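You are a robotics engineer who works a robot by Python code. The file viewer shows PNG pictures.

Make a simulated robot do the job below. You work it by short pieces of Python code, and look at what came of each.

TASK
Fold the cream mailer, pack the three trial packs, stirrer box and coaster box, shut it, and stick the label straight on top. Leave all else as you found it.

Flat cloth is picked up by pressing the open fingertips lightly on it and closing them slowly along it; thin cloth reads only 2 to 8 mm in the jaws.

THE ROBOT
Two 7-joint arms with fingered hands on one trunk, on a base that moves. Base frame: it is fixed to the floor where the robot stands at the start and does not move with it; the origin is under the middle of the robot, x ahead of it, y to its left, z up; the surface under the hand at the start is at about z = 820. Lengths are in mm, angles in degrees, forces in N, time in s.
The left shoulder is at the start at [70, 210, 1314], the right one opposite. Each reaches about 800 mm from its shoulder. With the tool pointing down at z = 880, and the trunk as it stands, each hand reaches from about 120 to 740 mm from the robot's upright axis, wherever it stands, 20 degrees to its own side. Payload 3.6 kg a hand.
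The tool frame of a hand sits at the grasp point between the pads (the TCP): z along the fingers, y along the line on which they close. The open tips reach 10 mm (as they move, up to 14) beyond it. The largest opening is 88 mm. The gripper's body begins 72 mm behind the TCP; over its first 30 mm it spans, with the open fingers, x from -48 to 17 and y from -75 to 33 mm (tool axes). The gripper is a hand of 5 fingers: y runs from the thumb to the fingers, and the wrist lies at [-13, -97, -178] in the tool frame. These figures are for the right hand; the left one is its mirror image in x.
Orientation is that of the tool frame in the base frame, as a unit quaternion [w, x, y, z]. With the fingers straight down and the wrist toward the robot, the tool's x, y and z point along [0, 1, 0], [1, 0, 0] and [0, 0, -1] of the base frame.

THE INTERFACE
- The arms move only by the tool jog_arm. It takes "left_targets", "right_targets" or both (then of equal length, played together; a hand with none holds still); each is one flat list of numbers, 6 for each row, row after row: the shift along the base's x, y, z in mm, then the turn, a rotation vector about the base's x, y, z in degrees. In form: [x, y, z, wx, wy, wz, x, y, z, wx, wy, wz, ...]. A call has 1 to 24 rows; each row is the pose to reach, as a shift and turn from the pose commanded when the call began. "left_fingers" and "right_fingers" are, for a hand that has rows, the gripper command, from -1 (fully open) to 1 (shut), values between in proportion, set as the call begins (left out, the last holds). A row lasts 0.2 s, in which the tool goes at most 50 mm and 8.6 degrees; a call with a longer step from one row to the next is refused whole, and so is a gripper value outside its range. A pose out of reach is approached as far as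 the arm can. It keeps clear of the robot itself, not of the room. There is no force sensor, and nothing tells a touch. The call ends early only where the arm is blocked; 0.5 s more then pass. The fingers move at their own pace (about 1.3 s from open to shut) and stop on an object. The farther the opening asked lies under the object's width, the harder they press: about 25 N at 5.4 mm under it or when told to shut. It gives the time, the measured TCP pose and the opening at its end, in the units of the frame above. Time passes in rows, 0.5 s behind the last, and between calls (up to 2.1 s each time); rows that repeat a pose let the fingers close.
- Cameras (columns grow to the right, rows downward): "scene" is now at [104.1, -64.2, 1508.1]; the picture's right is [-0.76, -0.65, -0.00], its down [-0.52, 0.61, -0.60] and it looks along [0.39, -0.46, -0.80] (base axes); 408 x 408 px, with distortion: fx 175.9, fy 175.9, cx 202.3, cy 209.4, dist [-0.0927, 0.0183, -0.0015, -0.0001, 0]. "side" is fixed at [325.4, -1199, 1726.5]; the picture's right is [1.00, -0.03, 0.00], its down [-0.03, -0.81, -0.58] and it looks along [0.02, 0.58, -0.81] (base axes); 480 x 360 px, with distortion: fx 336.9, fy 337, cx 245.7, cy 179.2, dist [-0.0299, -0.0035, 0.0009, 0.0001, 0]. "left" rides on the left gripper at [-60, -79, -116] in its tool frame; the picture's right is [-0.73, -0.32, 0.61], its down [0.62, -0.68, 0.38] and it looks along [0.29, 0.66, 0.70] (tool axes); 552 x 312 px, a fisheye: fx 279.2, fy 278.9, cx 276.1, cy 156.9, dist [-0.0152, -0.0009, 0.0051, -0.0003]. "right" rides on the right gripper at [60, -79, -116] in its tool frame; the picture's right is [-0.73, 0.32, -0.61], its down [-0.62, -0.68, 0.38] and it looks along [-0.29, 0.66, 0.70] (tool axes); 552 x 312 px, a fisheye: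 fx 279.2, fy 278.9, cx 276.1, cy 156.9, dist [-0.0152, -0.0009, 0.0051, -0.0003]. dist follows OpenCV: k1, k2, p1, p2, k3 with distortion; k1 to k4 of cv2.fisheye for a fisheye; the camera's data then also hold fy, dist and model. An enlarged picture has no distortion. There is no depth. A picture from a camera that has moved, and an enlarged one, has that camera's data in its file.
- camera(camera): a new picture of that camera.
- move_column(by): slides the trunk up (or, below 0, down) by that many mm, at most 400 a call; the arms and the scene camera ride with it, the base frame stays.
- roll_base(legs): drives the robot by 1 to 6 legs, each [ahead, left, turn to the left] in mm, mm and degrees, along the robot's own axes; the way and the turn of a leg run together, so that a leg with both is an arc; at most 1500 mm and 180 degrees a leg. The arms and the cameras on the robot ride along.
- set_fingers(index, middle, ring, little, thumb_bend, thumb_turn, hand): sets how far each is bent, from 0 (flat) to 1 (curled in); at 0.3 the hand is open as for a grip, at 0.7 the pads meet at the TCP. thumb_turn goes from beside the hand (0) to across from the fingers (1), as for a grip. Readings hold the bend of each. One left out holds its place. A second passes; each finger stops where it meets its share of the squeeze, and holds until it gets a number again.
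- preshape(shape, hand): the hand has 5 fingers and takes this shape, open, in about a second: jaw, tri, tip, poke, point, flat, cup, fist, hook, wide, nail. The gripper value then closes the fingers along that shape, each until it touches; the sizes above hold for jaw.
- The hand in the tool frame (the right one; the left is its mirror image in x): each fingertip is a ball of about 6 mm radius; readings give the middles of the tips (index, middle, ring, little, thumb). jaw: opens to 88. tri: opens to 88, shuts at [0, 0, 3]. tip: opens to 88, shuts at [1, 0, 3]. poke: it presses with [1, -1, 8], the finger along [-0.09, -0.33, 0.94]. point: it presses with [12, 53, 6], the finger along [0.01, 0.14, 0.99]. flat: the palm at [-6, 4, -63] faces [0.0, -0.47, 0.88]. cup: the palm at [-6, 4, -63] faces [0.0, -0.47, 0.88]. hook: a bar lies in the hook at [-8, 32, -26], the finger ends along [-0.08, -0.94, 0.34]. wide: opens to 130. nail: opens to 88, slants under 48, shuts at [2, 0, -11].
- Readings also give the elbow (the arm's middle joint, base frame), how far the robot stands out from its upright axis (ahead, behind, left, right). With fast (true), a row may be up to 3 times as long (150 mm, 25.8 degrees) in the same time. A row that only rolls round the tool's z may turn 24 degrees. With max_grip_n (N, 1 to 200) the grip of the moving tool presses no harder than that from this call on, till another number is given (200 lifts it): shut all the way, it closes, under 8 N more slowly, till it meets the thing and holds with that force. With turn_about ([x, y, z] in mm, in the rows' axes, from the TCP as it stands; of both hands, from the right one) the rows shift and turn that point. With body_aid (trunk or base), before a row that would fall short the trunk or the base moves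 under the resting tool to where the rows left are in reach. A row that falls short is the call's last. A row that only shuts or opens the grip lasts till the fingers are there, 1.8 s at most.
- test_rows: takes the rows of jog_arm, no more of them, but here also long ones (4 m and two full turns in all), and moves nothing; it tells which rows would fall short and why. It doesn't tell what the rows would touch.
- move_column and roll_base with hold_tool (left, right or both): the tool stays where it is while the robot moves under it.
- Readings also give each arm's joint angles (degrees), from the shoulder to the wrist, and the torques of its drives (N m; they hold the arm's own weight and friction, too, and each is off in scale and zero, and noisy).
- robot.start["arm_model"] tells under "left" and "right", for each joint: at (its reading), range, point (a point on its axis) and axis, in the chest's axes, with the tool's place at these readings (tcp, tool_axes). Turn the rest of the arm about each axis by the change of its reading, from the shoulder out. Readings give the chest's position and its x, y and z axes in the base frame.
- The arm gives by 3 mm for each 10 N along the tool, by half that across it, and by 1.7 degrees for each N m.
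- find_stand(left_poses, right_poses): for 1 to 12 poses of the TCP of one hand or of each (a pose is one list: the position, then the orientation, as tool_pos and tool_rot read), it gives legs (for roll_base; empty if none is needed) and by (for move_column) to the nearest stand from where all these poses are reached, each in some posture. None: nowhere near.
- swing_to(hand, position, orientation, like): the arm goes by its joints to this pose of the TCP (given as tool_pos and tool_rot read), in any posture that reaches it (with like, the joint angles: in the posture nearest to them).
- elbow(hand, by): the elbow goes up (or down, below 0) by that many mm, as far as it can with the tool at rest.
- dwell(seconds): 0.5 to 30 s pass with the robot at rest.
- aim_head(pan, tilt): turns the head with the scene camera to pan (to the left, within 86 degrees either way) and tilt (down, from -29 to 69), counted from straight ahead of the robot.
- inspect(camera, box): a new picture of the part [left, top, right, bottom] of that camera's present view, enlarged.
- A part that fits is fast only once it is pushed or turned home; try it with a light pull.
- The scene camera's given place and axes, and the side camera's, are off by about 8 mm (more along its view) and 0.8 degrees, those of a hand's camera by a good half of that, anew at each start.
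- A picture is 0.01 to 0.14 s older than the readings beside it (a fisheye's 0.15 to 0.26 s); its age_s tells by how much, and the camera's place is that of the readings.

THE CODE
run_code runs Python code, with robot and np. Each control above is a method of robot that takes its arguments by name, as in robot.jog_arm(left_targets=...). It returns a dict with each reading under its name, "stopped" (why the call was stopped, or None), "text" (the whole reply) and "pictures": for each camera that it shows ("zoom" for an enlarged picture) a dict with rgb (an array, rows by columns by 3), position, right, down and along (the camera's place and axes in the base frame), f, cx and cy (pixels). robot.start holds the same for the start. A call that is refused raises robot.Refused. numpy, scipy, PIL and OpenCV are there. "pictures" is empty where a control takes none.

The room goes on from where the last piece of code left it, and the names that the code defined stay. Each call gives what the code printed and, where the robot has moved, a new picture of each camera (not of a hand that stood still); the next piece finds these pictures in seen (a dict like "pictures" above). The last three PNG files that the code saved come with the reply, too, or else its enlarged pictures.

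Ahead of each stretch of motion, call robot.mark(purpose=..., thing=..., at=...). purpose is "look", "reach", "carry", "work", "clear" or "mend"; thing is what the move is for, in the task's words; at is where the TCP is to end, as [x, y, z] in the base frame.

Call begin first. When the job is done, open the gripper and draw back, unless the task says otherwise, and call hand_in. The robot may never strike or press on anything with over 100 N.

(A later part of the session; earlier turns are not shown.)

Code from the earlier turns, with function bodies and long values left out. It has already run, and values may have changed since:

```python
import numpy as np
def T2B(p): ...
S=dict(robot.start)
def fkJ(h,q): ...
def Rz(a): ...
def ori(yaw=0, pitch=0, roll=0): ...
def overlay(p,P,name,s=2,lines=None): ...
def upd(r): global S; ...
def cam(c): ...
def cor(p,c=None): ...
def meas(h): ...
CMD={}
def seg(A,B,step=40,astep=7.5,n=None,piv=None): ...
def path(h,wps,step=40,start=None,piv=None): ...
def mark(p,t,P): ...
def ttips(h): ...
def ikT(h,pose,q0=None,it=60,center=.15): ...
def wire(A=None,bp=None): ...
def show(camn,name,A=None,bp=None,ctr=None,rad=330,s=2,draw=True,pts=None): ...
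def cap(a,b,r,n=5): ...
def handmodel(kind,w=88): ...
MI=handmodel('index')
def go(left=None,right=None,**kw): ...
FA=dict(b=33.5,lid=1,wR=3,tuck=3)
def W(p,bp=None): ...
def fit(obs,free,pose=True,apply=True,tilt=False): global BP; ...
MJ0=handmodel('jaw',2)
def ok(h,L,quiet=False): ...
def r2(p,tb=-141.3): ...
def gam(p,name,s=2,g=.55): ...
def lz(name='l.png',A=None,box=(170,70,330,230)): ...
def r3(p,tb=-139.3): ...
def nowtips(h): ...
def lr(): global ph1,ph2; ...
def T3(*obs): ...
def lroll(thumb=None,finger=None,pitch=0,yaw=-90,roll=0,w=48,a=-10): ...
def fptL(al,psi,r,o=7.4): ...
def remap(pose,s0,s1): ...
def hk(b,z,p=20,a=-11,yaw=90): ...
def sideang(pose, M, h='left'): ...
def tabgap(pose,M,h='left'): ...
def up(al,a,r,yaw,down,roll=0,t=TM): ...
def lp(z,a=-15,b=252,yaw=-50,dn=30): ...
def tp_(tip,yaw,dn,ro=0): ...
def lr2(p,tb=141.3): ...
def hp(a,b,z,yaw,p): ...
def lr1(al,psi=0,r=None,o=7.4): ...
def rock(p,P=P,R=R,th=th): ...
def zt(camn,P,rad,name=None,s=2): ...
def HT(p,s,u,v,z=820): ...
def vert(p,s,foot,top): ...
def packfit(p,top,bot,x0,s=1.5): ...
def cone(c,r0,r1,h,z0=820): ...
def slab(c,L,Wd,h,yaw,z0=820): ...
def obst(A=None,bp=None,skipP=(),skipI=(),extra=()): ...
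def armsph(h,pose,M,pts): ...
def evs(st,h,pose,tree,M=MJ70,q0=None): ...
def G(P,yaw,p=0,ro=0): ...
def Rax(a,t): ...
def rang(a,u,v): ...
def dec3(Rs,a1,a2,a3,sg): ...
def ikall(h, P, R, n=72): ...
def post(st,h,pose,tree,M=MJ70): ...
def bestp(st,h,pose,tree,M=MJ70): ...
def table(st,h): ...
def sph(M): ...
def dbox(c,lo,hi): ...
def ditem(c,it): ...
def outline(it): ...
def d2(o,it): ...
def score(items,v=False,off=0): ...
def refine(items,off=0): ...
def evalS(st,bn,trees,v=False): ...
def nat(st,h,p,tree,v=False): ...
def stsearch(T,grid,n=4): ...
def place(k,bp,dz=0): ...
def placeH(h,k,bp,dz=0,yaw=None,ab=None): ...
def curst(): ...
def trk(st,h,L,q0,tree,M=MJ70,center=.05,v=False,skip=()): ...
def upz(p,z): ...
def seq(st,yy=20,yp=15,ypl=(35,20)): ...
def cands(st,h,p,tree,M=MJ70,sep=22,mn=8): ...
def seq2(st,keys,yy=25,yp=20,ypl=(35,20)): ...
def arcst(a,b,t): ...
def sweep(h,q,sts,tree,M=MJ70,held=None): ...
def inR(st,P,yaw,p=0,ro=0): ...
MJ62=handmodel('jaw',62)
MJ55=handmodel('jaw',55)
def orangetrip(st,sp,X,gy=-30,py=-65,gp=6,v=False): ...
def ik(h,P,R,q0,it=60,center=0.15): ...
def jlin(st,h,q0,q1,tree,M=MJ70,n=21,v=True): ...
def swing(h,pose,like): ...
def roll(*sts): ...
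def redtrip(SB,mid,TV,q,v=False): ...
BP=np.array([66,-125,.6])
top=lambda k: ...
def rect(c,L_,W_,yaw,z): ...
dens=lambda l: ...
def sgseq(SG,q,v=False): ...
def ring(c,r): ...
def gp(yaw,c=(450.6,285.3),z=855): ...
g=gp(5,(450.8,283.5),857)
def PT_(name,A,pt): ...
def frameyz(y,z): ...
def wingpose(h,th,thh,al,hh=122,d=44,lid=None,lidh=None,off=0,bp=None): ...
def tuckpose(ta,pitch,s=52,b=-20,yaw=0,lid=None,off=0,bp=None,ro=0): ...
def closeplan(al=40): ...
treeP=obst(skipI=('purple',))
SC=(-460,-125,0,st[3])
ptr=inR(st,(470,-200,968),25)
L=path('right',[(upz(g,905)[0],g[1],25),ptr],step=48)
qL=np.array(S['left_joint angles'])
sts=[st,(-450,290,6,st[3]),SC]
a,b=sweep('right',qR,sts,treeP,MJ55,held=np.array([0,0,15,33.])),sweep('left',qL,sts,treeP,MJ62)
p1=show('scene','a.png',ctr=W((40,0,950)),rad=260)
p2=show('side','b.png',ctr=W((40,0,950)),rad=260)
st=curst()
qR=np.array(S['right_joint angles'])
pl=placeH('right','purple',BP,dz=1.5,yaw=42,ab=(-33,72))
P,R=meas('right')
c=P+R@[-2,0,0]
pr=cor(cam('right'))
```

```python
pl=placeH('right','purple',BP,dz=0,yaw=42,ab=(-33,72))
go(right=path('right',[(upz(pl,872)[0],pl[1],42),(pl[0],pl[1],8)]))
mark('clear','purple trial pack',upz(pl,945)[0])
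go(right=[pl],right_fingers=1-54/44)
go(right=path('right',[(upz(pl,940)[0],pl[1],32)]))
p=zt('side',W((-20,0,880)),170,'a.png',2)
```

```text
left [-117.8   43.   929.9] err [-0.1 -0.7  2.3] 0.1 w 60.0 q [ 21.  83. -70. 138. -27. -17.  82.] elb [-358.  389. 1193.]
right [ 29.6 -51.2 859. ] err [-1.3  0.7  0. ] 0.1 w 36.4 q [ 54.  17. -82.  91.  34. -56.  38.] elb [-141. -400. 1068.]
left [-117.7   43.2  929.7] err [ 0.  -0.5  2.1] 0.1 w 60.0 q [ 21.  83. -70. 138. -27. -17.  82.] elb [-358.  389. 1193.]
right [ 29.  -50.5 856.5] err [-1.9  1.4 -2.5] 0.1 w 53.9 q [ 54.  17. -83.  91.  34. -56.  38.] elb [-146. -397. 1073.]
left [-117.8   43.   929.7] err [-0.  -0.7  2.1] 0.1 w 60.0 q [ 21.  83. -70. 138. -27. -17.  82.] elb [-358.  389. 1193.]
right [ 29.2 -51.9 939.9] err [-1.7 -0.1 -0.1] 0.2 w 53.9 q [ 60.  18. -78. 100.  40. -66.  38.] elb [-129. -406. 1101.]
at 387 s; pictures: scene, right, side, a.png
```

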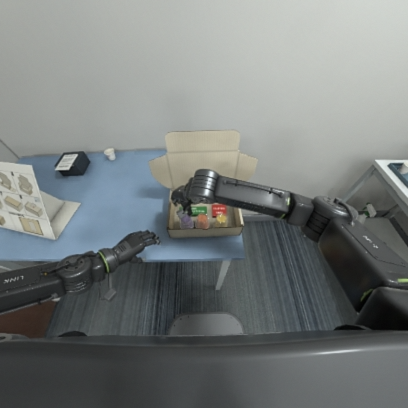

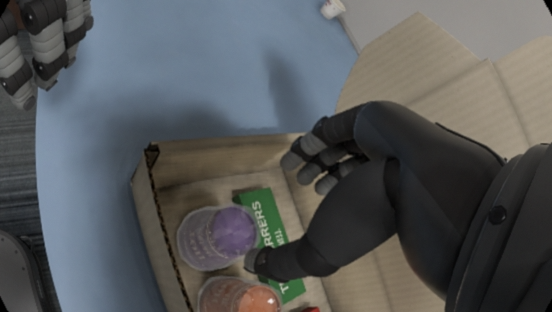

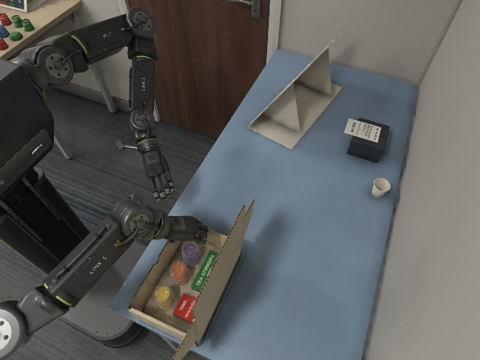

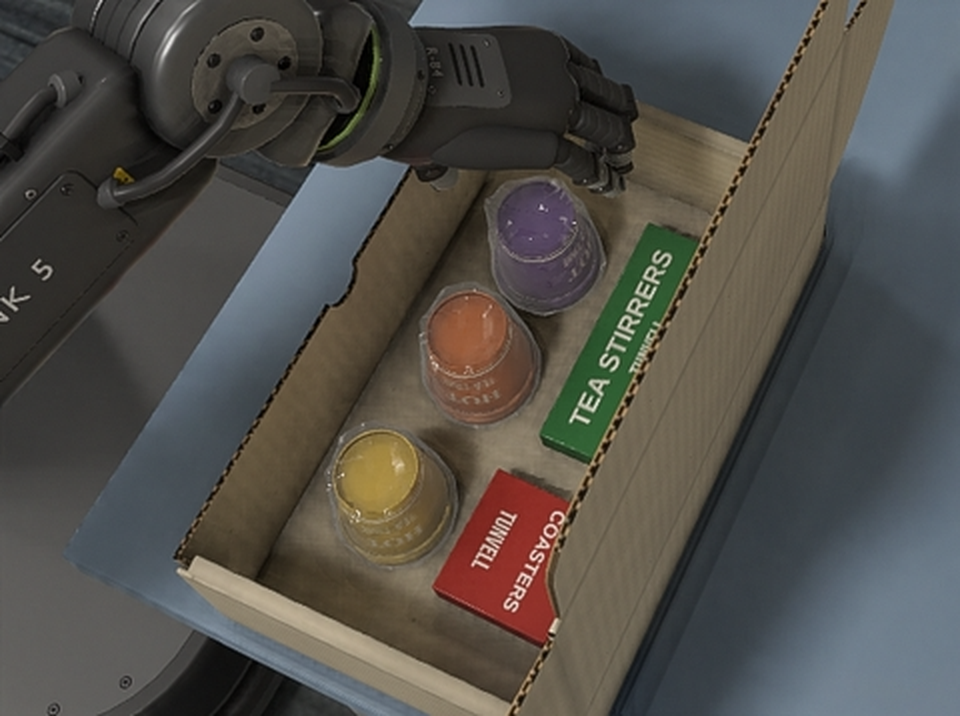

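```python
fit([(p2,2,[('wL',303,192,687,115),('wR',303,-192,386,708),('lid',334.5,-123.5,464,562)]),(p1,2,[('wL',303,192,98,259),('wR',303,-192,719,249),('lid',334.5,123.5,201,212),('lid',334.5,-123.5,612,198)])],['lid','wL','wR'],pose=False)
st=curst(); qR=np.array(S['right_joint angles']); tr0=obst()
MJ40=handmodel('jaw',40)
for dz in (0,60):
  s_=(*st[:3],st[3]+dz)
  for ro,b in ((30,-50),(40,-60)):
    a0=tuckpose(0,5,s=50,b=b,ro=ro); pre=(a0[0]-a0[1][:,2]*52,a0[1])
    L=path('right',[(np.array([60,-170,1100.]),ori(20,10,ro*.6)),(pre[0]+[-50,0,8],pre[1]),pre,a0],step=48)
    print(dz,ro,len(L)); q1,o=trk(s_,'right',L,qR,tr0,MJ40,0,True)
    L2=[tuckpose(t,5+t*.85,s=50,b=b,ro=ro) for t in np.linspace(0,92,13)[1:]]
    q2,o=trk(s_,'right',L2,q1,obst(skipP=('tuck',)),MJ0,0,True)
```

```text
BP [  66.  -125.     0.6] {'lid': -1.8, 'wL': 0.1, 'wR': 6.3} res [-0. -1. -2.  0. -4.  3.  0. -1. -1. -2. -1. -2.  1. -0.]
0 30 12
  mg [14, 14, 14, 14, 14, 12, 10, 7, 10, 12, 14, 16] 
  hand [64, 62, 60, 58, 57, 43, 31, 29, 10, 17, 15, 9] 
  arm [157, 160, 166, 176, 191, 191, 193, 199, 180, 163, 141, 120] 
  body 220.0 dq 7.0 q [ 67.  30. -54.  92.  53. -65.  60.] E [-125. -470. 1153.]
  mg [20, 24, 27, 31, 30, 29, 29, 30, 33, 36, 23, 13] 
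  hand [33, 33, 33, 32, 32, 32, 32, 32, 32, 31, 31, 31] 
  arm [169, 169, 170, 170, 171, 171, 171, 148, 123, 98, 72, 46] 
  body 1.0 dq 22.0 q [  6. -10.  -2.  98. -62.  30.  68.] E [-326. -284.  947.]
0 40 13
  mg [15, 16, 17, 18, 19, 19, 19, 19, 18, 20, 21, 23, 25] 
  hand [64, 61, 58, 56, 55, 43, 34, 26, 25, 6, 16, 15, 7] 
  arm [155, 156, 160, 169, 184, 184, 187, 190, 196, 177, 161, 138, 117] 
  body 221.0 dq 7.0 q [ 63.  34. -51.  92.  60. -56.  59.] E [-141. -489. 1139.]
  mg [29, 34, 38, 35, 33, 33, 33, 34, 37, 40, 40, 36] 
  hand [30, 30, 30, 29, 29, 29, 29, 28, 28, 28, 28, 28] 
  arm [158, 159, 160, 159, 157, 154, 152, 142, 120, 97, 75, 54] 
  body 111.0 dq 11.0 q [ 13.  13. -18.  94. -21.  26.  50.] E [-295. -397.  957.]
60 30 12
  mg [21, 21, 21, 21, 21, 19, 17, 14, 16, 18, 21, 23] 
  hand [64, 62, 60, 58, 57, 43, 31, 29, 10, 17, 15, 9] 
  arm [157, 160, 166, 176, 191, 191, 193, 199, 180, 163, 141, 120] 
  body 212.0 dq 7.0 q [ 61.  31. -57.  91.  49. -58.  60.] E [-138. -473. 1187.]
  mg [27, 30, 34, 36, 35, 34, 35, 37, 40, 25, 15, 10] 
  hand [33, 33, 33, 32, 32, 32, 32, 32, 32, 31, 31, 31] 
  arm [169, 169, 170, 170, 171, 171, 171, 148, 123, 98, 72, 46] 
  body -11.0 dq 20.0 q [  6. -13.   3.  87. -55.  41.  55.] E [-329. -270. 1009.]
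60 40 13
  mg [23, 23, 24, 25, 27, 27, 27, 27, 26, 27, 29, 31, 32] 
  hand [64, 61, 58, 56, 55, 43, 34, 26, 25, 6, 16, 15, 7] 
  arm [155, 156, 160, 169, 184, 184, 187, 190, 196, 177, 161, 138, 117] 
  body 214.0 dq 7.0 q [ 58.  35. -55.  91.  57. -49.  58.] E [-153. -491. 1178.]
  mg [37, 42, 41, 39, 38, 38, 39, 41, 45, 40, 36, 33] 
  hand [30, 30, 30, 29, 29, 29, 29, 28, 28, 28, 28, 28] 
  arm [158, 159, 160, 159, 157, 154, 152, 142, 120, 97, 75, 54] 
  body 94.0 dq 11.0 q [ 11.  10. -17.  83. -20.  37.  44.] E [-300. -381. 1012.]
at 387 s; pictures: none, as the robot has not moved
```

```python
ro,bb,ss=40,-60,55
a0=tuckpose(0,5,s=ss,b=bb,ro=ro); pre=(a0[0]-a0[1][:,2]*62,a0[1])
L=path('right',[(np.array([55,-170,1105.]),ori(20,10,24)),(pre[0]+[-55,0,8],pre[1]),pre],step=48)+seg(pre,a0,22)
q1,o=trk(st,'right',L,qR,tr0,MJ40,0,True)
def pit(t): return 5+t*.88 if t<=80 else 75.4+(t-80)*.28
L2=[tuckpose(t,pit(t),s=ss,b=bb,ro=ro) for t in np.r_[np.linspace(0,80,11)[1:],90,100,110,118,124]]
q2,o=trk(st,'right',L2,q1,obst(skipP=('tuck',)),MJ0,0,True)
print(ok('right',L+L2))
mark('reach','mailer tuck flap',a0[0])
go(right=L,right_fingers=1-40/44)
p=show('side','a.png',ctr=W((80,-30,1060)),rad=200); p=show('right','b.png')
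```

```text
mg [15, 16, 16, 17, 18, 18, 18, 18, 17, 18, 20, 21, 23, 24] 
  hand [65, 63, 61, 61, 60, 49, 40, 36, 38, 20, 25, 16, 15, 11] 
  arm [156, 158, 163, 175, 191, 193, 196, 202, 210, 190, 173, 154, 137, 120] 
  body 221.0 dq 8.0 q [ 63.  34. -51.  92.  60. -57.  59.] E [-140. -488. 1142.]
  mg [29, 34, 37, 34, 32, 32, 32, 34, 38, 42, 39, 37, 34, 33, 32] 
  hand [35, 35, 35, 34, 34, 34, 34, 34, 33, 33, 32, 31, 29, 19, 13] 
  arm [162, 163, 163, 162, 160, 157, 154, 132, 107, 83, 67, 53, 39, 29, 22] 
  body 94.0 dq 11.0 q [ 13.   9. -15.  85. -22.  38.  45.] E [-293. -376.  954.]
True
left [-117.7   42.6  929.9] err [ 0.1 -1.1  2.3] 0.1 w 60.0 q [ 21.  84. -70. 139. -27. -17.  82.] elb [-358.  388. 1188.]
right [ 172.5 -184.5 1122.7] err [-2.  -0.7 -1.2] 0.2 w 39.6 q [ 64.  34. -51.  93.  60. -57.  59.] elb [-144. -492. 1141.]
at 390 s; pictures: scene, right, side, a.png, b.png
```

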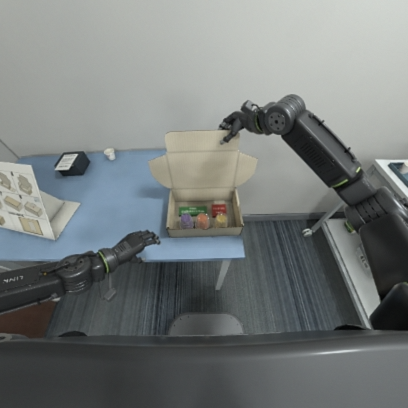

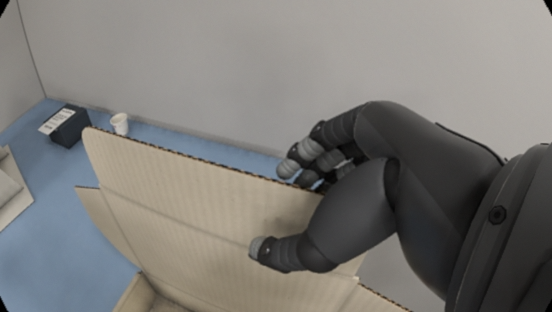

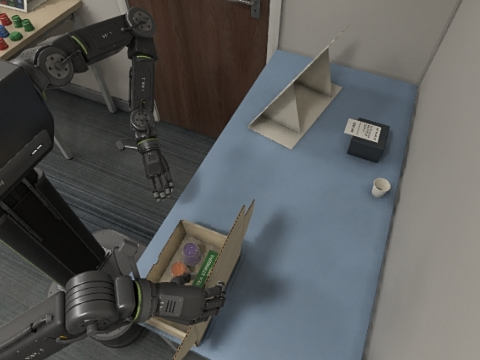

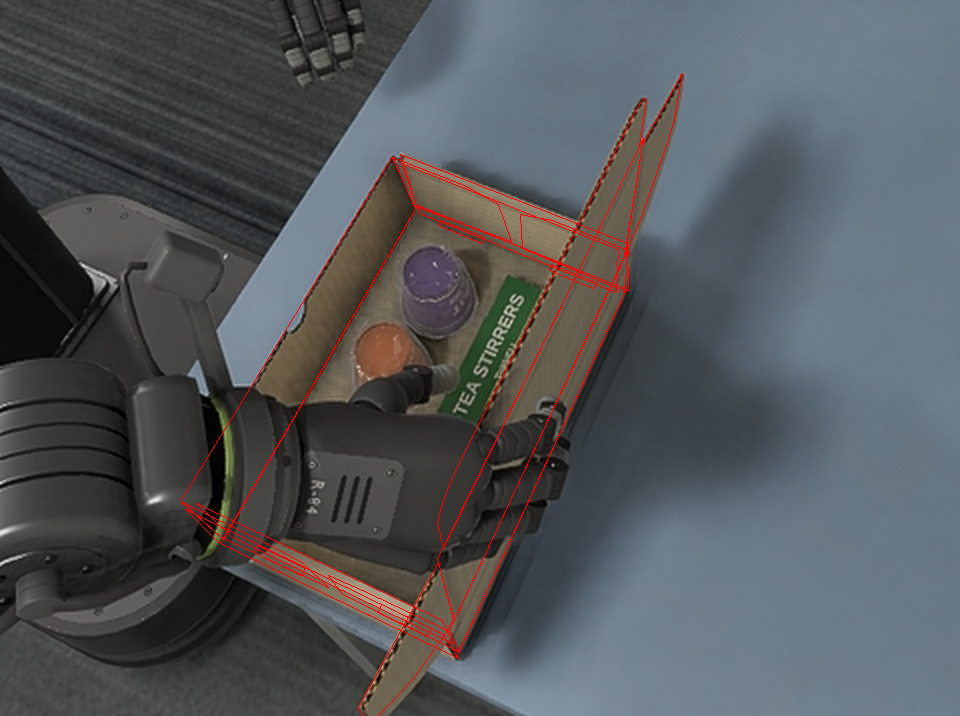

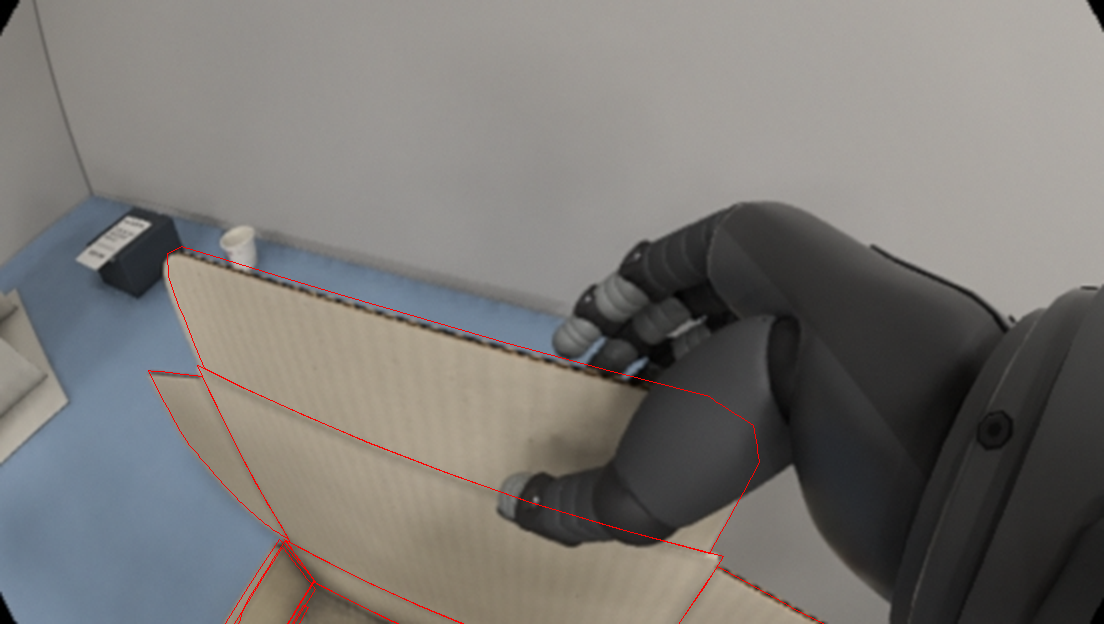

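```python
mark('work','mailer tuck flap',L2[-1][0])
go(right=[a0],right_fingers=1,max_grip_n=14)
go(right=L2[:10])
p=show('side','a.png',A={**FA,'tuck':80},ctr=W((40,0,990)),rad=230); p=show('left','b.png',A={**FA,'tuck':80})
print(ttips('right').round())
```

```text
left [-117.6   42.8  929.8] err [ 0.1 -0.9  2.2] 0.1 w 60.0 q [ 21.  84. -70. 139. -27. -17.  82.] elb [-358.  388. 1188.]
right [ 172.8 -184.  1122.5] err [-1.6 -0.2 -1.4] 0.1 w 0.3 q [ 64.  34. -51.  93.  60. -57.  59.] elb [-142. -488. 1141.]
left [-118.5   43.2  929.9] err [-0.8 -0.5  2.3] 0.1 w 60.0 q [ 21.  83. -70. 138. -27. -17.  82.] elb [-357.  386. 1191.]
right [ 113.4 -184.1 1086.9] err [-3.5  0.4  4. ] 0.8 w 0.3 q [ 14.  20. -23. 102. -16.  13.  54.] elb [-298. -430.  969.]
[[ 114. -181. 1089.]
 [ 122. -188. 1088.]
 [ 130. -201. 1085.]
 [ 130. -217. 1086.]
 [ 112. -182. 1080.]]
at 395 s; pictures: scene, right, side, a.png, b.png
```

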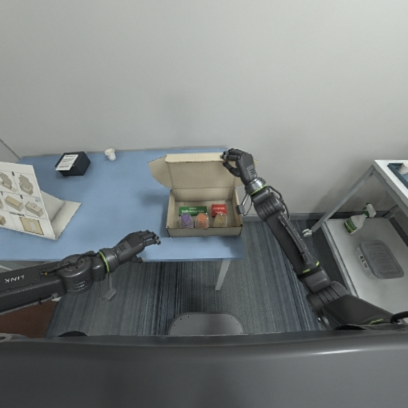

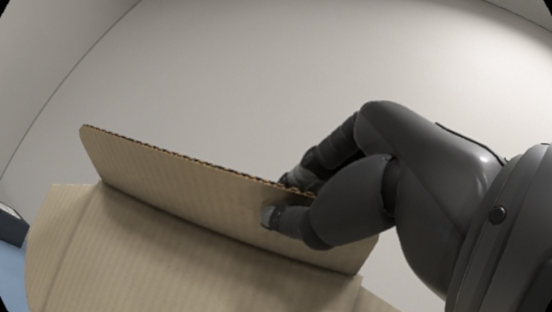

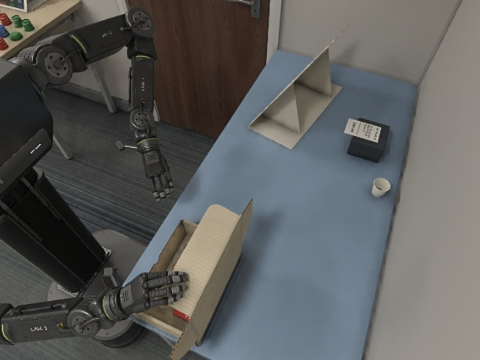

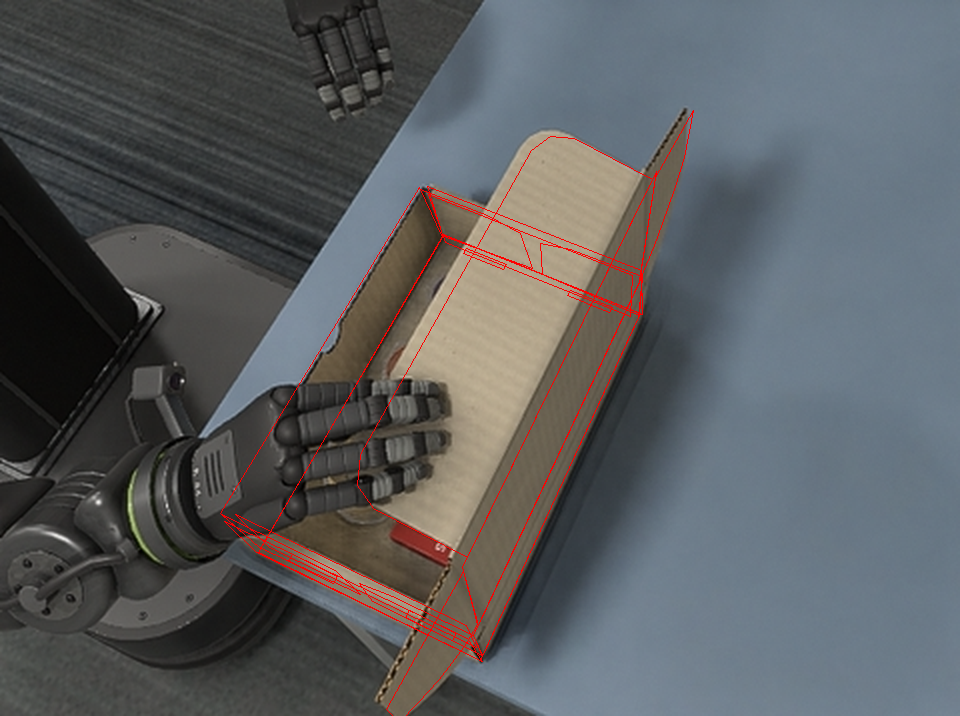

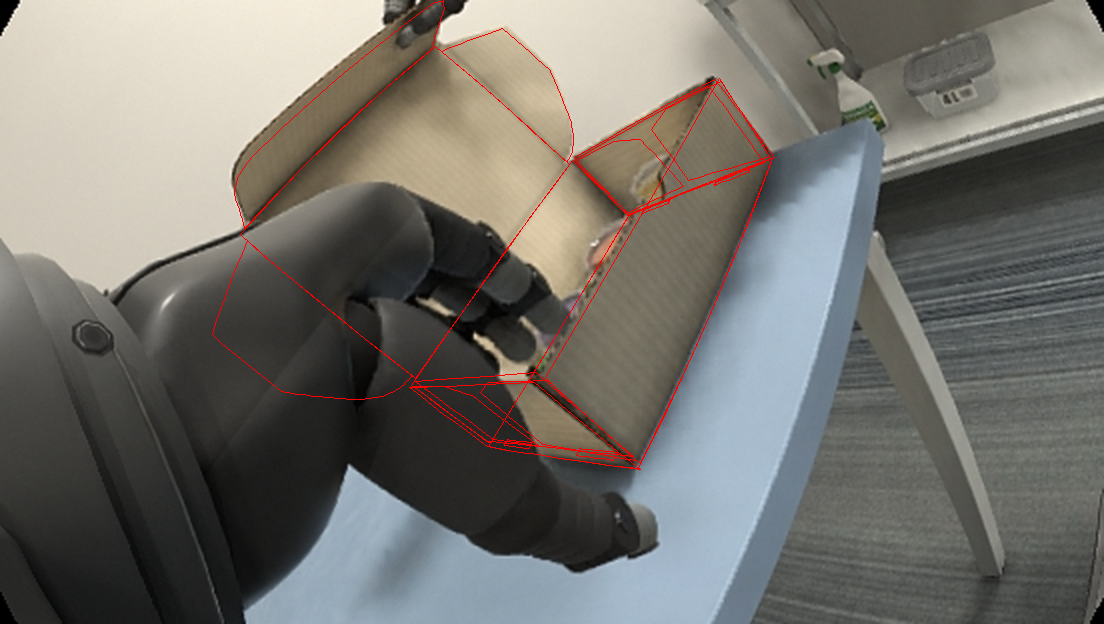

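```python
go(right=[(p_[0]+[3,0,-3],p_[1]) for p_ in L2[10:]])
p=show('side','a.png',A={**FA,'tuck':124},ctr=W((40,0,990)),rad=230); p=show('left','b.png',A={**FA,'tuck':124})
print(ttips('right').round())
```

```text
left [-119.7   43.1  930.3] err [-1.9 -0.6  2.7] 0.3 w 60.0 q [ 21.  83. -70. 138. -27. -17.  82.] elb [-356.  385. 1189.]
right [ 122.3 -185.4 1048.2] err [-3.  -1.   9.2] 2.6 w 0.3 q [ 14.   9. -16.  83. -21.  40.  42.] elb [-289. -377.  954.]
[[ 120. -178. 1048.]
 [ 131. -188. 1054.]
 [ 140. -201. 1058.]
 [ 139. -219. 1056.]
 [ 126. -186. 1039.]]
at 396 s; pictures: scene, right, side, a.png, b.png
```

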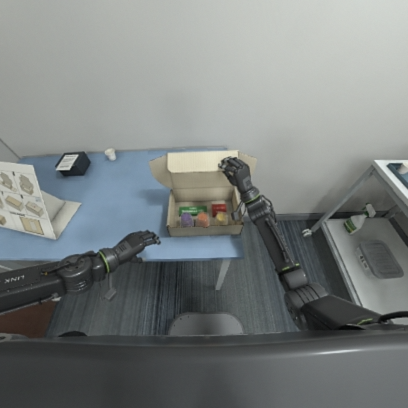

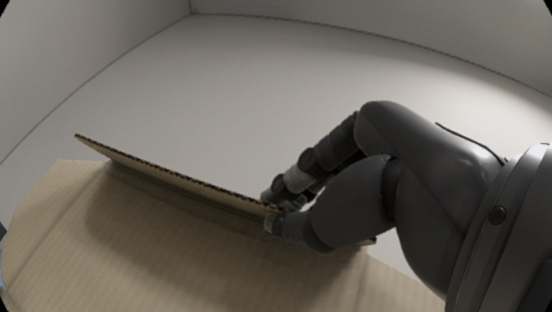

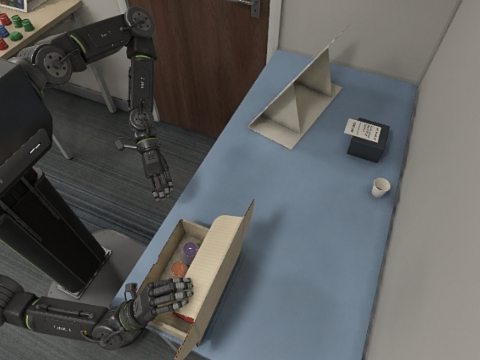

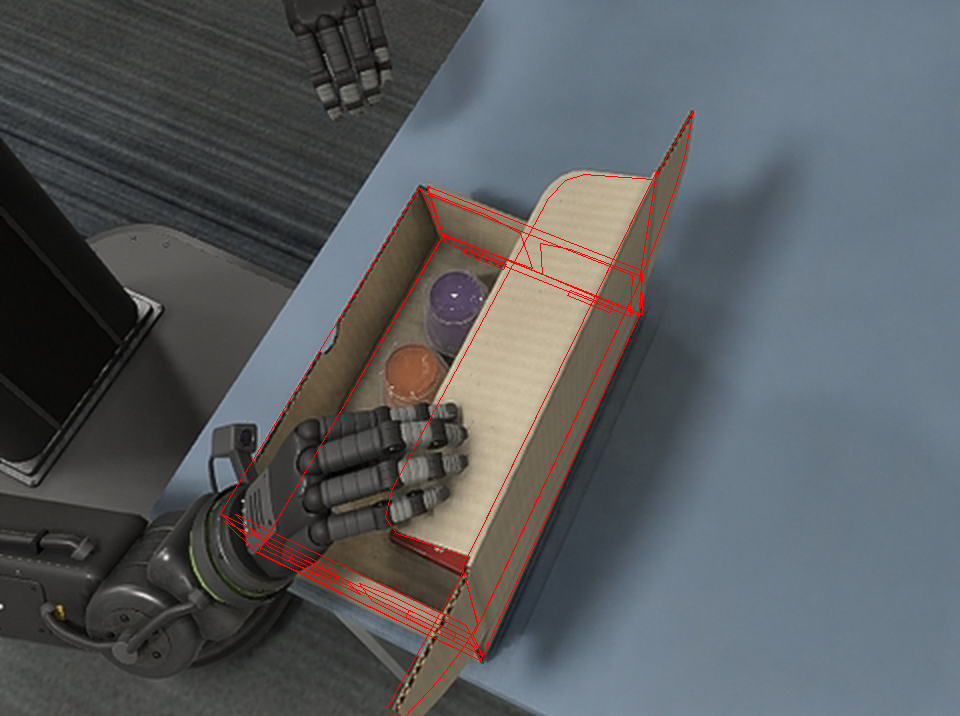

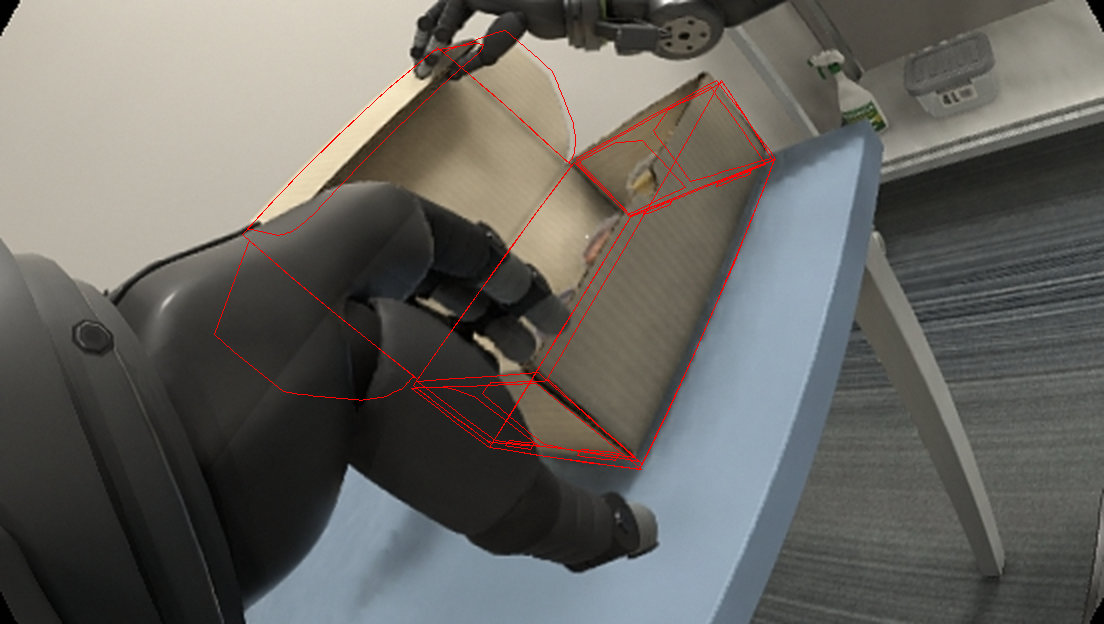

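```python
L3=[tuckpose(t,pit(t),s=ss,b=bb,ro=ro) for t in (114,102,90,81,73,65,58)]
mark('clear','mailer tuck flap',L3[-1][0])
go(right=L3,right_fingers=1-44/44)
p2=show('side','a.png',A={**FA,'tuck':58},ctr=W((40,0,990)),rad=230); p3=show('left','b.png',A={**FA,'tuck':58}); p1=show('scene','c.png',A={**FA,'tuck':58},ctr=W((40,0,950)),rad=260)
```

```text
left [-118.4   42.2  929.8] err [-0.7 -1.5  2.2] 0.3 w 60.0 q [ 21.  83. -69. 138. -27. -17.  82.] elb [-355.  391. 1189.]
right [ 126.1 -185.3 1101.2] err [ 0.2 -0.9 -0.6] 0.1 w 44.6 q [ 26.  33. -36. 111.  -5. -15.  68.] elb [-255. -489. 1015.]
at 398 s; pictures: scene, right, side, a.png, b.png, c.png
```

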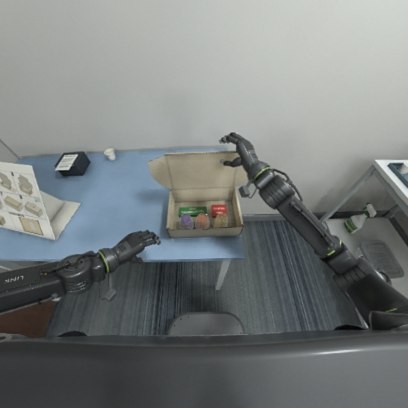

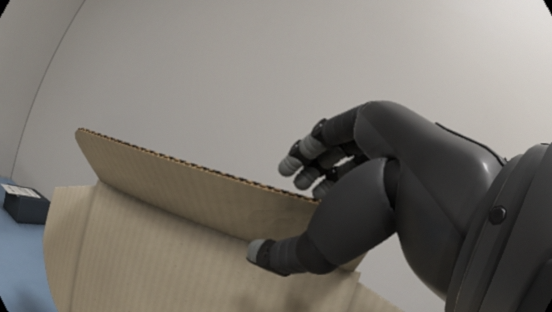

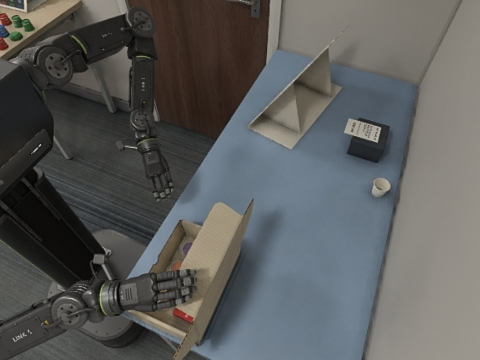

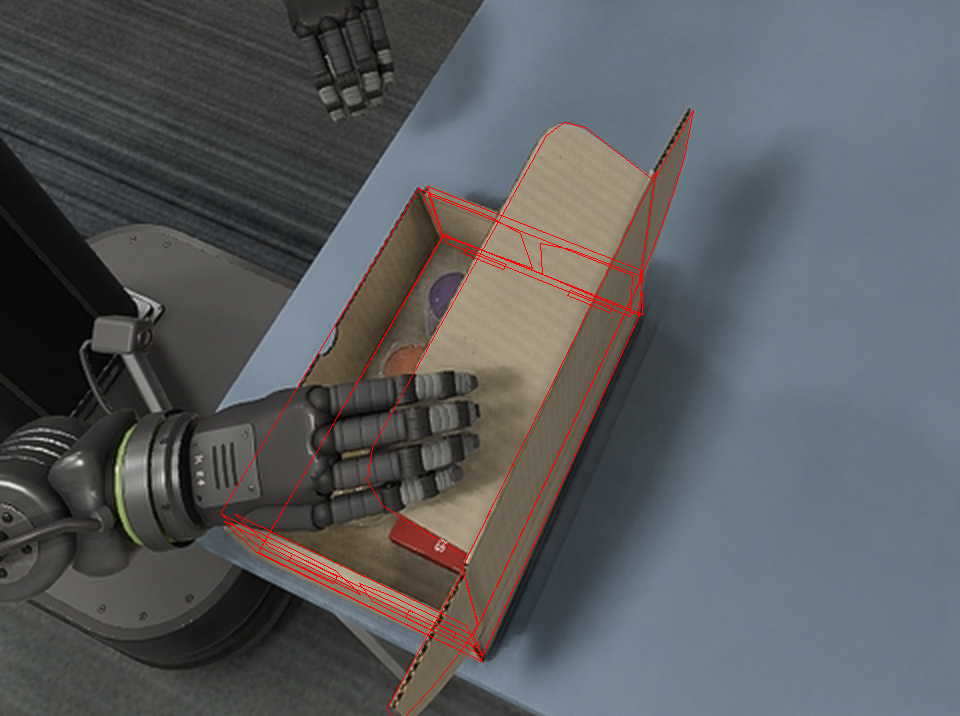

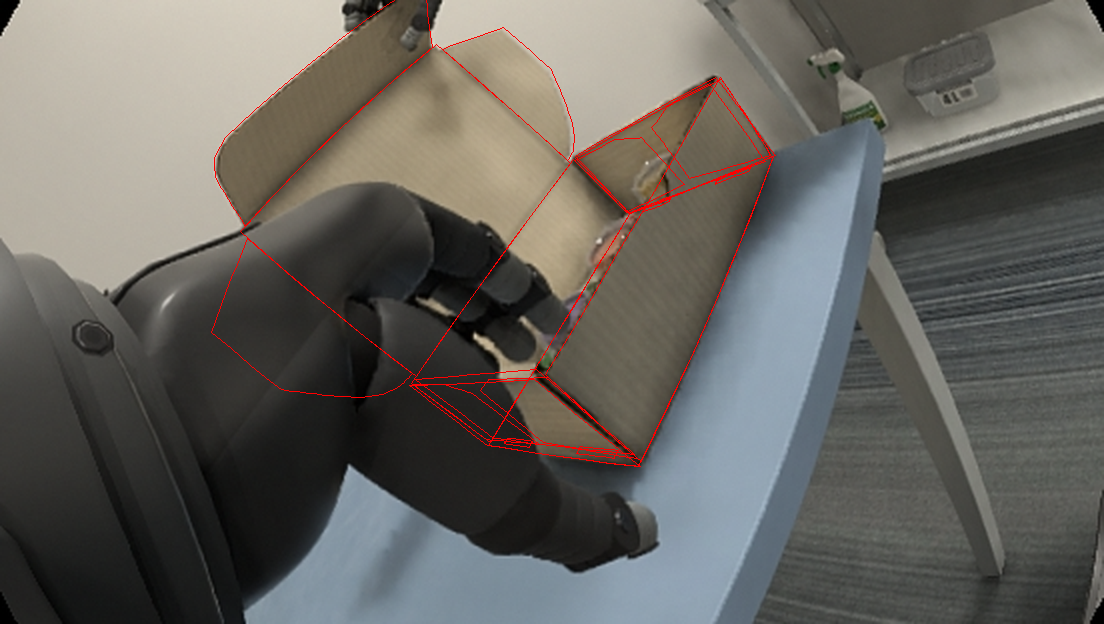

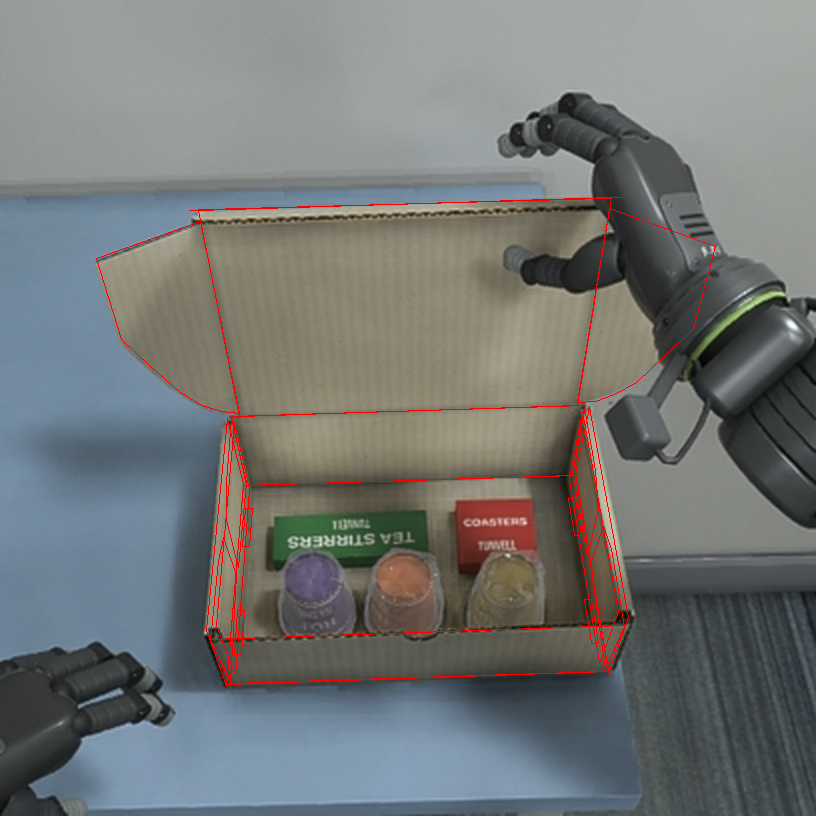

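```python
FA['tuck']=62
def tipmodel(wf,wt):
    M=handmodel('jaw',wf); t=wf/2+6; py=28+t*.5
    M['ftips']=np.array([[5,t,3,6.]]); M['fing']=np.array(cap((12,20,-68),(8,py,-34),8)+cap((8,py,-34),(8,t*.85+15,-12),7,3))
    T_=handmodel('jaw',wt); M['thumb']=T_['thumb']; M['ttip']=T_['ttip']; M['fist']=MI['fist']
    return M
MT0,MT40,MTo=tipmodel(3,3),tipmodel(40,40),tipmodel(3,120)
def wp(h,th,thh,al=25,hh=137,d=35,lid=None,lidh=None,bp=None):
    P,R=wingpose(h,th,thh,al,hh,d,lid,lidh,0,bp); return P-R@[(1 if h=='right' else -1)*2,0,3],R
def wi(h,th,thh,al=25,hh=137,d=35,lid=None,lidh=-2,tipc=(5,7.5,3),bp=None):
    P,R=wingpose(h,th,thh,al,hh,d,lid,lidh,7.3,bp); return P-R@(np.array(tipc)*[1 if h=='right' else -1,1,1]),R
def trks(st,h,Ls,q,M,skip=(),skipP=()):
    out=[]
    for p_,A in Ls:
        q,o=trk(st,h,[p_],q,obst({**FA,**A},skipP=skipP),M,0,skip=skip); out.append(o[0])
    out=np.array(out); print('  mg',out[:,0].round().astype(int).tolist(),'\n  hand',out[:,1].round().astype(int).tolist(),'\n  arm',out[:,2].min().round(),'body',out[:,3].min().round(),'dq',out[:,4].max().round(),'q',q.round(),'E',trk.E.round()); return q
st=curst(); tr0=obst(); AP={}
for h in ('right','left'):
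    q=np.array(S[h+'_joint angles']); w0=FA['wR' if h=='right' else 'wL']; a0=wp(h,w0,w0+10); pre=(a0[0]-a0[1][:,2]*62,a0[1]); u=1 if h=='left' else -1
    if h=='right':
        c0=CMD[h]; wps=[(c0[0]-c0[1][:,2]*58,c0[1],30),(pre[0]+[-70,-15,15],pre[1],48),pre]
    else: wps=[(pre[0]+[-70,15,0],pre[1],48),pre]
    L=path(h,wps,step=48)+seg(pre,a0,22); AP[h]=L; print(h,len(L))
    q,o=trk(st,h,L,q,tr0,MT40,0,True)
    ths=np.linspace(w0,88,10)[1:]; hs=np.linspace(w0+10,68,10)[1:]
    q=trks(st,h,[(wp(h,t,th),{'wL':t,'wR':t}) for t,th in zip(ths,hs)],q,MT0,skip=('ftips','ttip'))
    q=trks(st,h,[(wi(h,t,th),{'wL':t,'wR':t}) for t,th in zip(np.linspace(90,102,7),np.linspace(62,20,7))],q,MTo,skip=('ftips',))
    q=trks(st,h,[(wi(h,102,th,lid=l),{'wL':102,'wR':102,'lid':l}) for l,th in zip(np.linspace(5,66,8),np.linspace(20,8,8))],q,MTo,skip=('ftips',))
```

```text
right 16
  mg [27, 22, 22, 21, 21, 22, 23, 24, 26, 28, 31, 39, 47, 48, 48, 49] 
  hand [4, 26, 28, 26, 29, 39, 51, 64, 72, 70, 72, 44, 33, 20, 11, -6] 
  arm [140, 166, 176, 185, 194, 204, 214, 224, 234, 242, 249, 217, 186, 168, 150, 133] 
  body 215.0 dq 17.0 q [ 45.  51. -52.  95.  67. -26.  74.] E [-225. -561. 1110.]
  mg [43, 38, 34, 29, 21, 14, 7, 2, 3] 
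  hand [-5, -4, -5, -7, -9, -8, -6, -4, -3] 
  arm 115.0 body 91.0 dq 19.0 q [ 18.   5. -25. 115. -30. -78. 111.] E [-267. -352.  960.]
  mg [6, 10, 15, 19, 24, 29, 34] 
  hand [3, 8, 13, 17, 16, 15, 13] 
  arm 123.0 body 101.0 dq 13.0 q [ 23.  35. -23. 109.  44. -47.  77.] E [-262. -504. 1018.]
  mg [32, 29, 27, 26, 26, 27, 29, 32] 
  hand [13, 12, 12, 11, 11, 10, 10, 2] 
  arm 127.0 body 215.0 dq 7.0 q [  4.  50. -30. 112.  64. -21.  56.] E [-346. -561. 1037.]
left 16
  mg [8, 10, 13, 16, 19, 22, 18, 8, 3, 2, 2, 6, 7, 12, 18, 25] 
  hand [71, 71, 78, 90, 102, 112, 112, 95, 81, 72, 63, 38, 33, 20, 11, -6] 
  arm [244, 244, 245, 247, 251, 256, 254, 240, 228, 216, 205, 193, 185, 168, 150, 133] 
  body 195.0 dq 21.0 q [  95.   53. -122.   91.   53.    6.  115.] E [-181.  313. 1244.]
  mg [47, 40, 35, 31, 26, 15, 5, 2, 3] 
  hand [-5, -4, -5, -7, -9, -8, -6, -4, -3] 
  arm 116.0 body 86.0 dq 31.0 q [ 17.   4. -24. 115. -32. -78. 110.] E [-271.   93.  958.]
  mg [6, 10, 14, 18, 23, 28, 33] 
  hand [3, 8, 13, 17, 16, 15, 13] 
  arm 123.0 body 96.0 dq 13.0 q [ 21.  34. -21. 110.  42. -48.  77.] E [-267.  247. 1010.]
  mg [30, 27, 26, 24, 24, 25, 28, 31] 
  hand [13, 12, 12, 11, 11, 10, 10, 2] 
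  arm 127.0 body 212.0 dq 6.0 q [  1.  48. -27. 113.  61. -23.  58.] E [-356.  303. 1028.]
at 398 s; pictures: none, as the robot has not moved
```

```python
a0=wp('left',0,10)
mark('reach','mailer lid wings',a0[0])
r=upd(robot.preshape(shape='tip',hand='left'))
P,R=meas('left'); print(((ttips('left')-P)@R).round(1)); print({k:v for k,v in S.items() if 'bend' in k or 'finger' in k})
```

```text
[[ -1.5  49.3   2. ]
 [  7.4  -3.3 -38.4]
 [ 20.8  -7.7 -41.3]
 [ 30.3  -7.4 -47.5]
 [  0.7 -51.2   0.7]]
{'left_bend': [0.31, 0.92, 0.92, 0.93, 0.34, 0.97], 'left_fingertips': [[-1.5, 49.3, 2.0], [7.4, -3.3, -38.4], [20.8, -7.7, -41.3], [30.3, -7.4, -47.5], [0.7, -51.2, 0.7]], 'right_bend': [0.5, 0.5, 0.5, 0.5, 0.5, 1.0], 'right_fingertips': [[4.1, 28.4, 3.2], [-9.0, 28.5, 3.2], [-23.0, 28.0, 0.2], [-35.0, 29.9, -11.0], [-0.6, -28.9, 2.7]]}
at 399 s; pictures: scene, left, side
```

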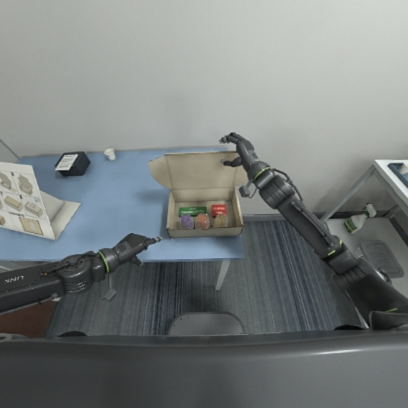

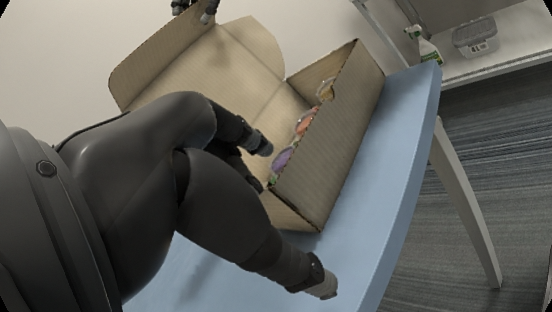

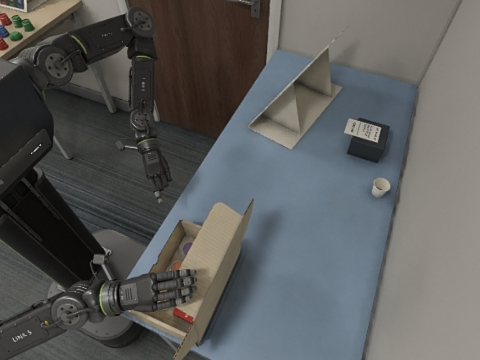

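```python
def tipmodel(wf,wt):
    M=handmodel('jaw',wf); t=wf/2+6; py=28+t*.5
    M['ftips']=np.array([[1.5,t,3,6.]]); M['fing']=np.array(cap((12,20,-68),(7,py,-34),8)+cap((7,py,-34),(4,t*.85+15,-12),7,3))
    T_=handmodel('jaw',wt); M['thumb']=T_['thumb']; M['ttip']=T_['ttip']
    M['fist']=np.array(sum([cap((x0,20,-68),(x,22,-28+dz),8)+cap((x,22,-28+dz),(x,0,-23+dz),7,3)+cap((x,0,-23+dz),(x,-4,-38+dz),6.5,2) for x0,x,dz in((-7,-7.4,0),(-24,-21,-3),(-40,-31,-9))],[]))
    return M
MT0,MT40,MTo=tipmodel(3,3),tipmodel(40,40),tipmodel(3,120)
AL,HH,DD=15,128,53
def wp(h,th,thh,al=AL,hh=HH,d=DD,lid=None,lidh=None,bp=None):
    P,R=wingpose(h,th,thh,al,hh,d,lid,lidh,0,bp); return P-R@[(1 if h=='right' else -1)*1,0,3],R
def wi(h,th,thh,al=AL,hh=HH,d=DD,lid=None,lidh=-2,tipc=(1.5,7.5,3),bp=None):
    P,R=wingpose(h,th,thh,al,hh,d,lid,lidh,7.3,bp); return P-R@(np.array(tipc)*[1 if h=='right' else -1,1,1]),R
def jpath(st,h,q0,q1,pose1,n):
    x,y,hd,zc=st; Rb=Rz(hd); c=np.array([x,y,zc])+Rb@[3,0,0]; out=[]
    for t in np.linspace(0,1,n+1):
        p,r,pts,J=fkJ(h,np.array(q0)*(1-t)+np.array(q1)*t); out.append((Rb@p+c,Rb@r))
    e0=CMD[h][0]-out[0][0]; e1=pose1[0]-out[-1][0]
    L=[(o[0]+e0*(1-t)+e1*t,o[1]) for o,t in zip(out,np.linspace(0,1,n+1))][1:]; L[-1]=pose1
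    cur=CMD[h]; res=[]
    for p_ in L: res+=seg(cur,p_,48,8.2); cur=p_
    return res
PRE={};A0={}
for h in ('right','left'):
    q=np.array(S[h+'_joint angles']); w0=FA['wR' if h=='right' else 'wL']; a0=wp(h,w0,w0+8); pre=(a0[0]-a0[1][:,2]*45,a0[1]); PRE[h]=pre; A0[h]=a0
    if h=='right':
        c0=CMD[h]; L=path(h,[(c0[0]-c0[1][:,2]*58,c0[1],30),(pre[0]+[-70,-15,15],pre[1],48),pre],step=48)
    else:
        qq=ikT(h,(pre[0]+[-45,10,0],pre[1]),[40,51,-50,100,70,-26,74],60)[0]; print(qq.round()); L=jpath(st,h,q,qq,(pre[0]+[-45,10,0],pre[1]),14); L+=seg(L[-1],pre)
    L=L+seg(pre,a0,22); AP[h]=L; print(h,len(L))
    q,o=trk(st,h,L,q,tr0,MT40,0,True)
    ths=np.linspace(w0,72,9)[1:]; hs=np.linspace(w0+8,54,9)[1:]
    q=trks(st,h,[(wp(h,t,th),{'wL':t,'wR':t}) for t,th in zip(ths,hs)],q,MT0,skip=('ftips','ttip'))
    q=trks(st,h,[(wi(h,t,th),{'wL':t,'wR':t}) for t,th in zip(np.linspace(76,102,7),np.linspace(50,28,7))],q,MTo,skip=('ftips',))
    q=trks(st,h,[(wi(h,102,th,lid=l,al=20),{'wL':102,'wR':102,'lid':l}) for l,th in zip(np.linspace(5,57,8),np.linspace(28,20,8))],q,MTo,skip=('ftips',))
```

```text
right 16
  mg [27, 22, 22, 23, 24, 25, 27, 29, 31, 34, 38, 40, 38, 41, 45, 49] 
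  hand [8, 26, 25, 21, 28, 39, 53, 63, 59, 60, 66, 38, 29, 20, 16, 4] 
  arm [140, 166, 175, 185, 195, 205, 216, 222, 228, 235, 243, 212, 182, 169, 155, 143] 
  body 215.0 dq 30.0 q [ 73.  58. -98.  90.  48.   8. 115.] E [-208. -580. 1186.]
  mg [48, 42, 37, 33, 30, 27, 25, 22] 
  hand [3, 3, 3, 3, 4, 4, 4, 5] 
  arm 140.0 body 160.0 dq 29.0 q [ 14.  27. -29. 120. -16. -59. 127.] E [-296. -462.  978.]
  mg [24, 24, 24, 25, 26, 27, 29] 
  hand [9, 12, 14, 16, 18, 17, 16] 
  arm 143.0 body 169.0 dq 5.0 q [ 21.  44. -36. 115.  16. -34. 117.] E [-281. -538. 1037.]
  mg [25, 23, 22, 22, 22, 23, 25, 27] 
  hand [15, 15, 15, 14, 14, 14, 14, 13] 
  arm 116.0 body 198.0 dq 5.0 q [  3.  50. -36. 117.   7. -19. 116.] E [-352. -561. 1036.]
[ 19.  49. -16.  93. 103. -39.  31.]
left 21
  mg [9, 12, 15, 18, 22, 25, 28, 31, 34, 38, 41, 44, 38, 31, 25, 20, 22, 24, 25, 26, 27] 
  hand [56, 47, 52, 61, 69, 77, 83, 71, 60, 53, 48, 42, 41, 40, 40, 41, 29, 29, 20, 16, 4] 
  arm [232, 221, 212, 206, 202, 202, 204, 209, 214, 209, 207, 199, 191, 184, 176, 169, 163, 160, 169, 155, 143] 
  body 189.0 dq 34.0 q [ 51.  54. -64.  84. 137. -18.  12.] E [-224.  317. 1125.]
  mg [31, 27, 17, 9, 4, 2, -9, 2] 
  hand [3, 3, 3, 3, 4, 4, 4, 5] 
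  arm 138.0 body 178.0 dq 62.0 q [ 17.  32. -35. 120. 162.  62. -45.] E [-285.  234.  994.]
  mg [-7, -9, -6, 2, 5, 8, 8] 
  hand [9, 12, 14, 16, 18, 17, 16] 
  arm 139.0 body 202.0 dq 39.0 q [ 102.   48. -139.  116.  151.   45.   32.] E [-168.  300. 1266.]
  mg [5, 4, 4, 3, 3, 3, 3, 3] 
  hand [15, 15, 15, 14, 14, 14, 14, 13] 
  arm 116.0 body 208.0 dq 6.0 q [  88.   50. -144.  118.  131.   50.   34.] E [-179.  309. 1212.]
at 399 s; pictures: none, as the robot has not moved
```

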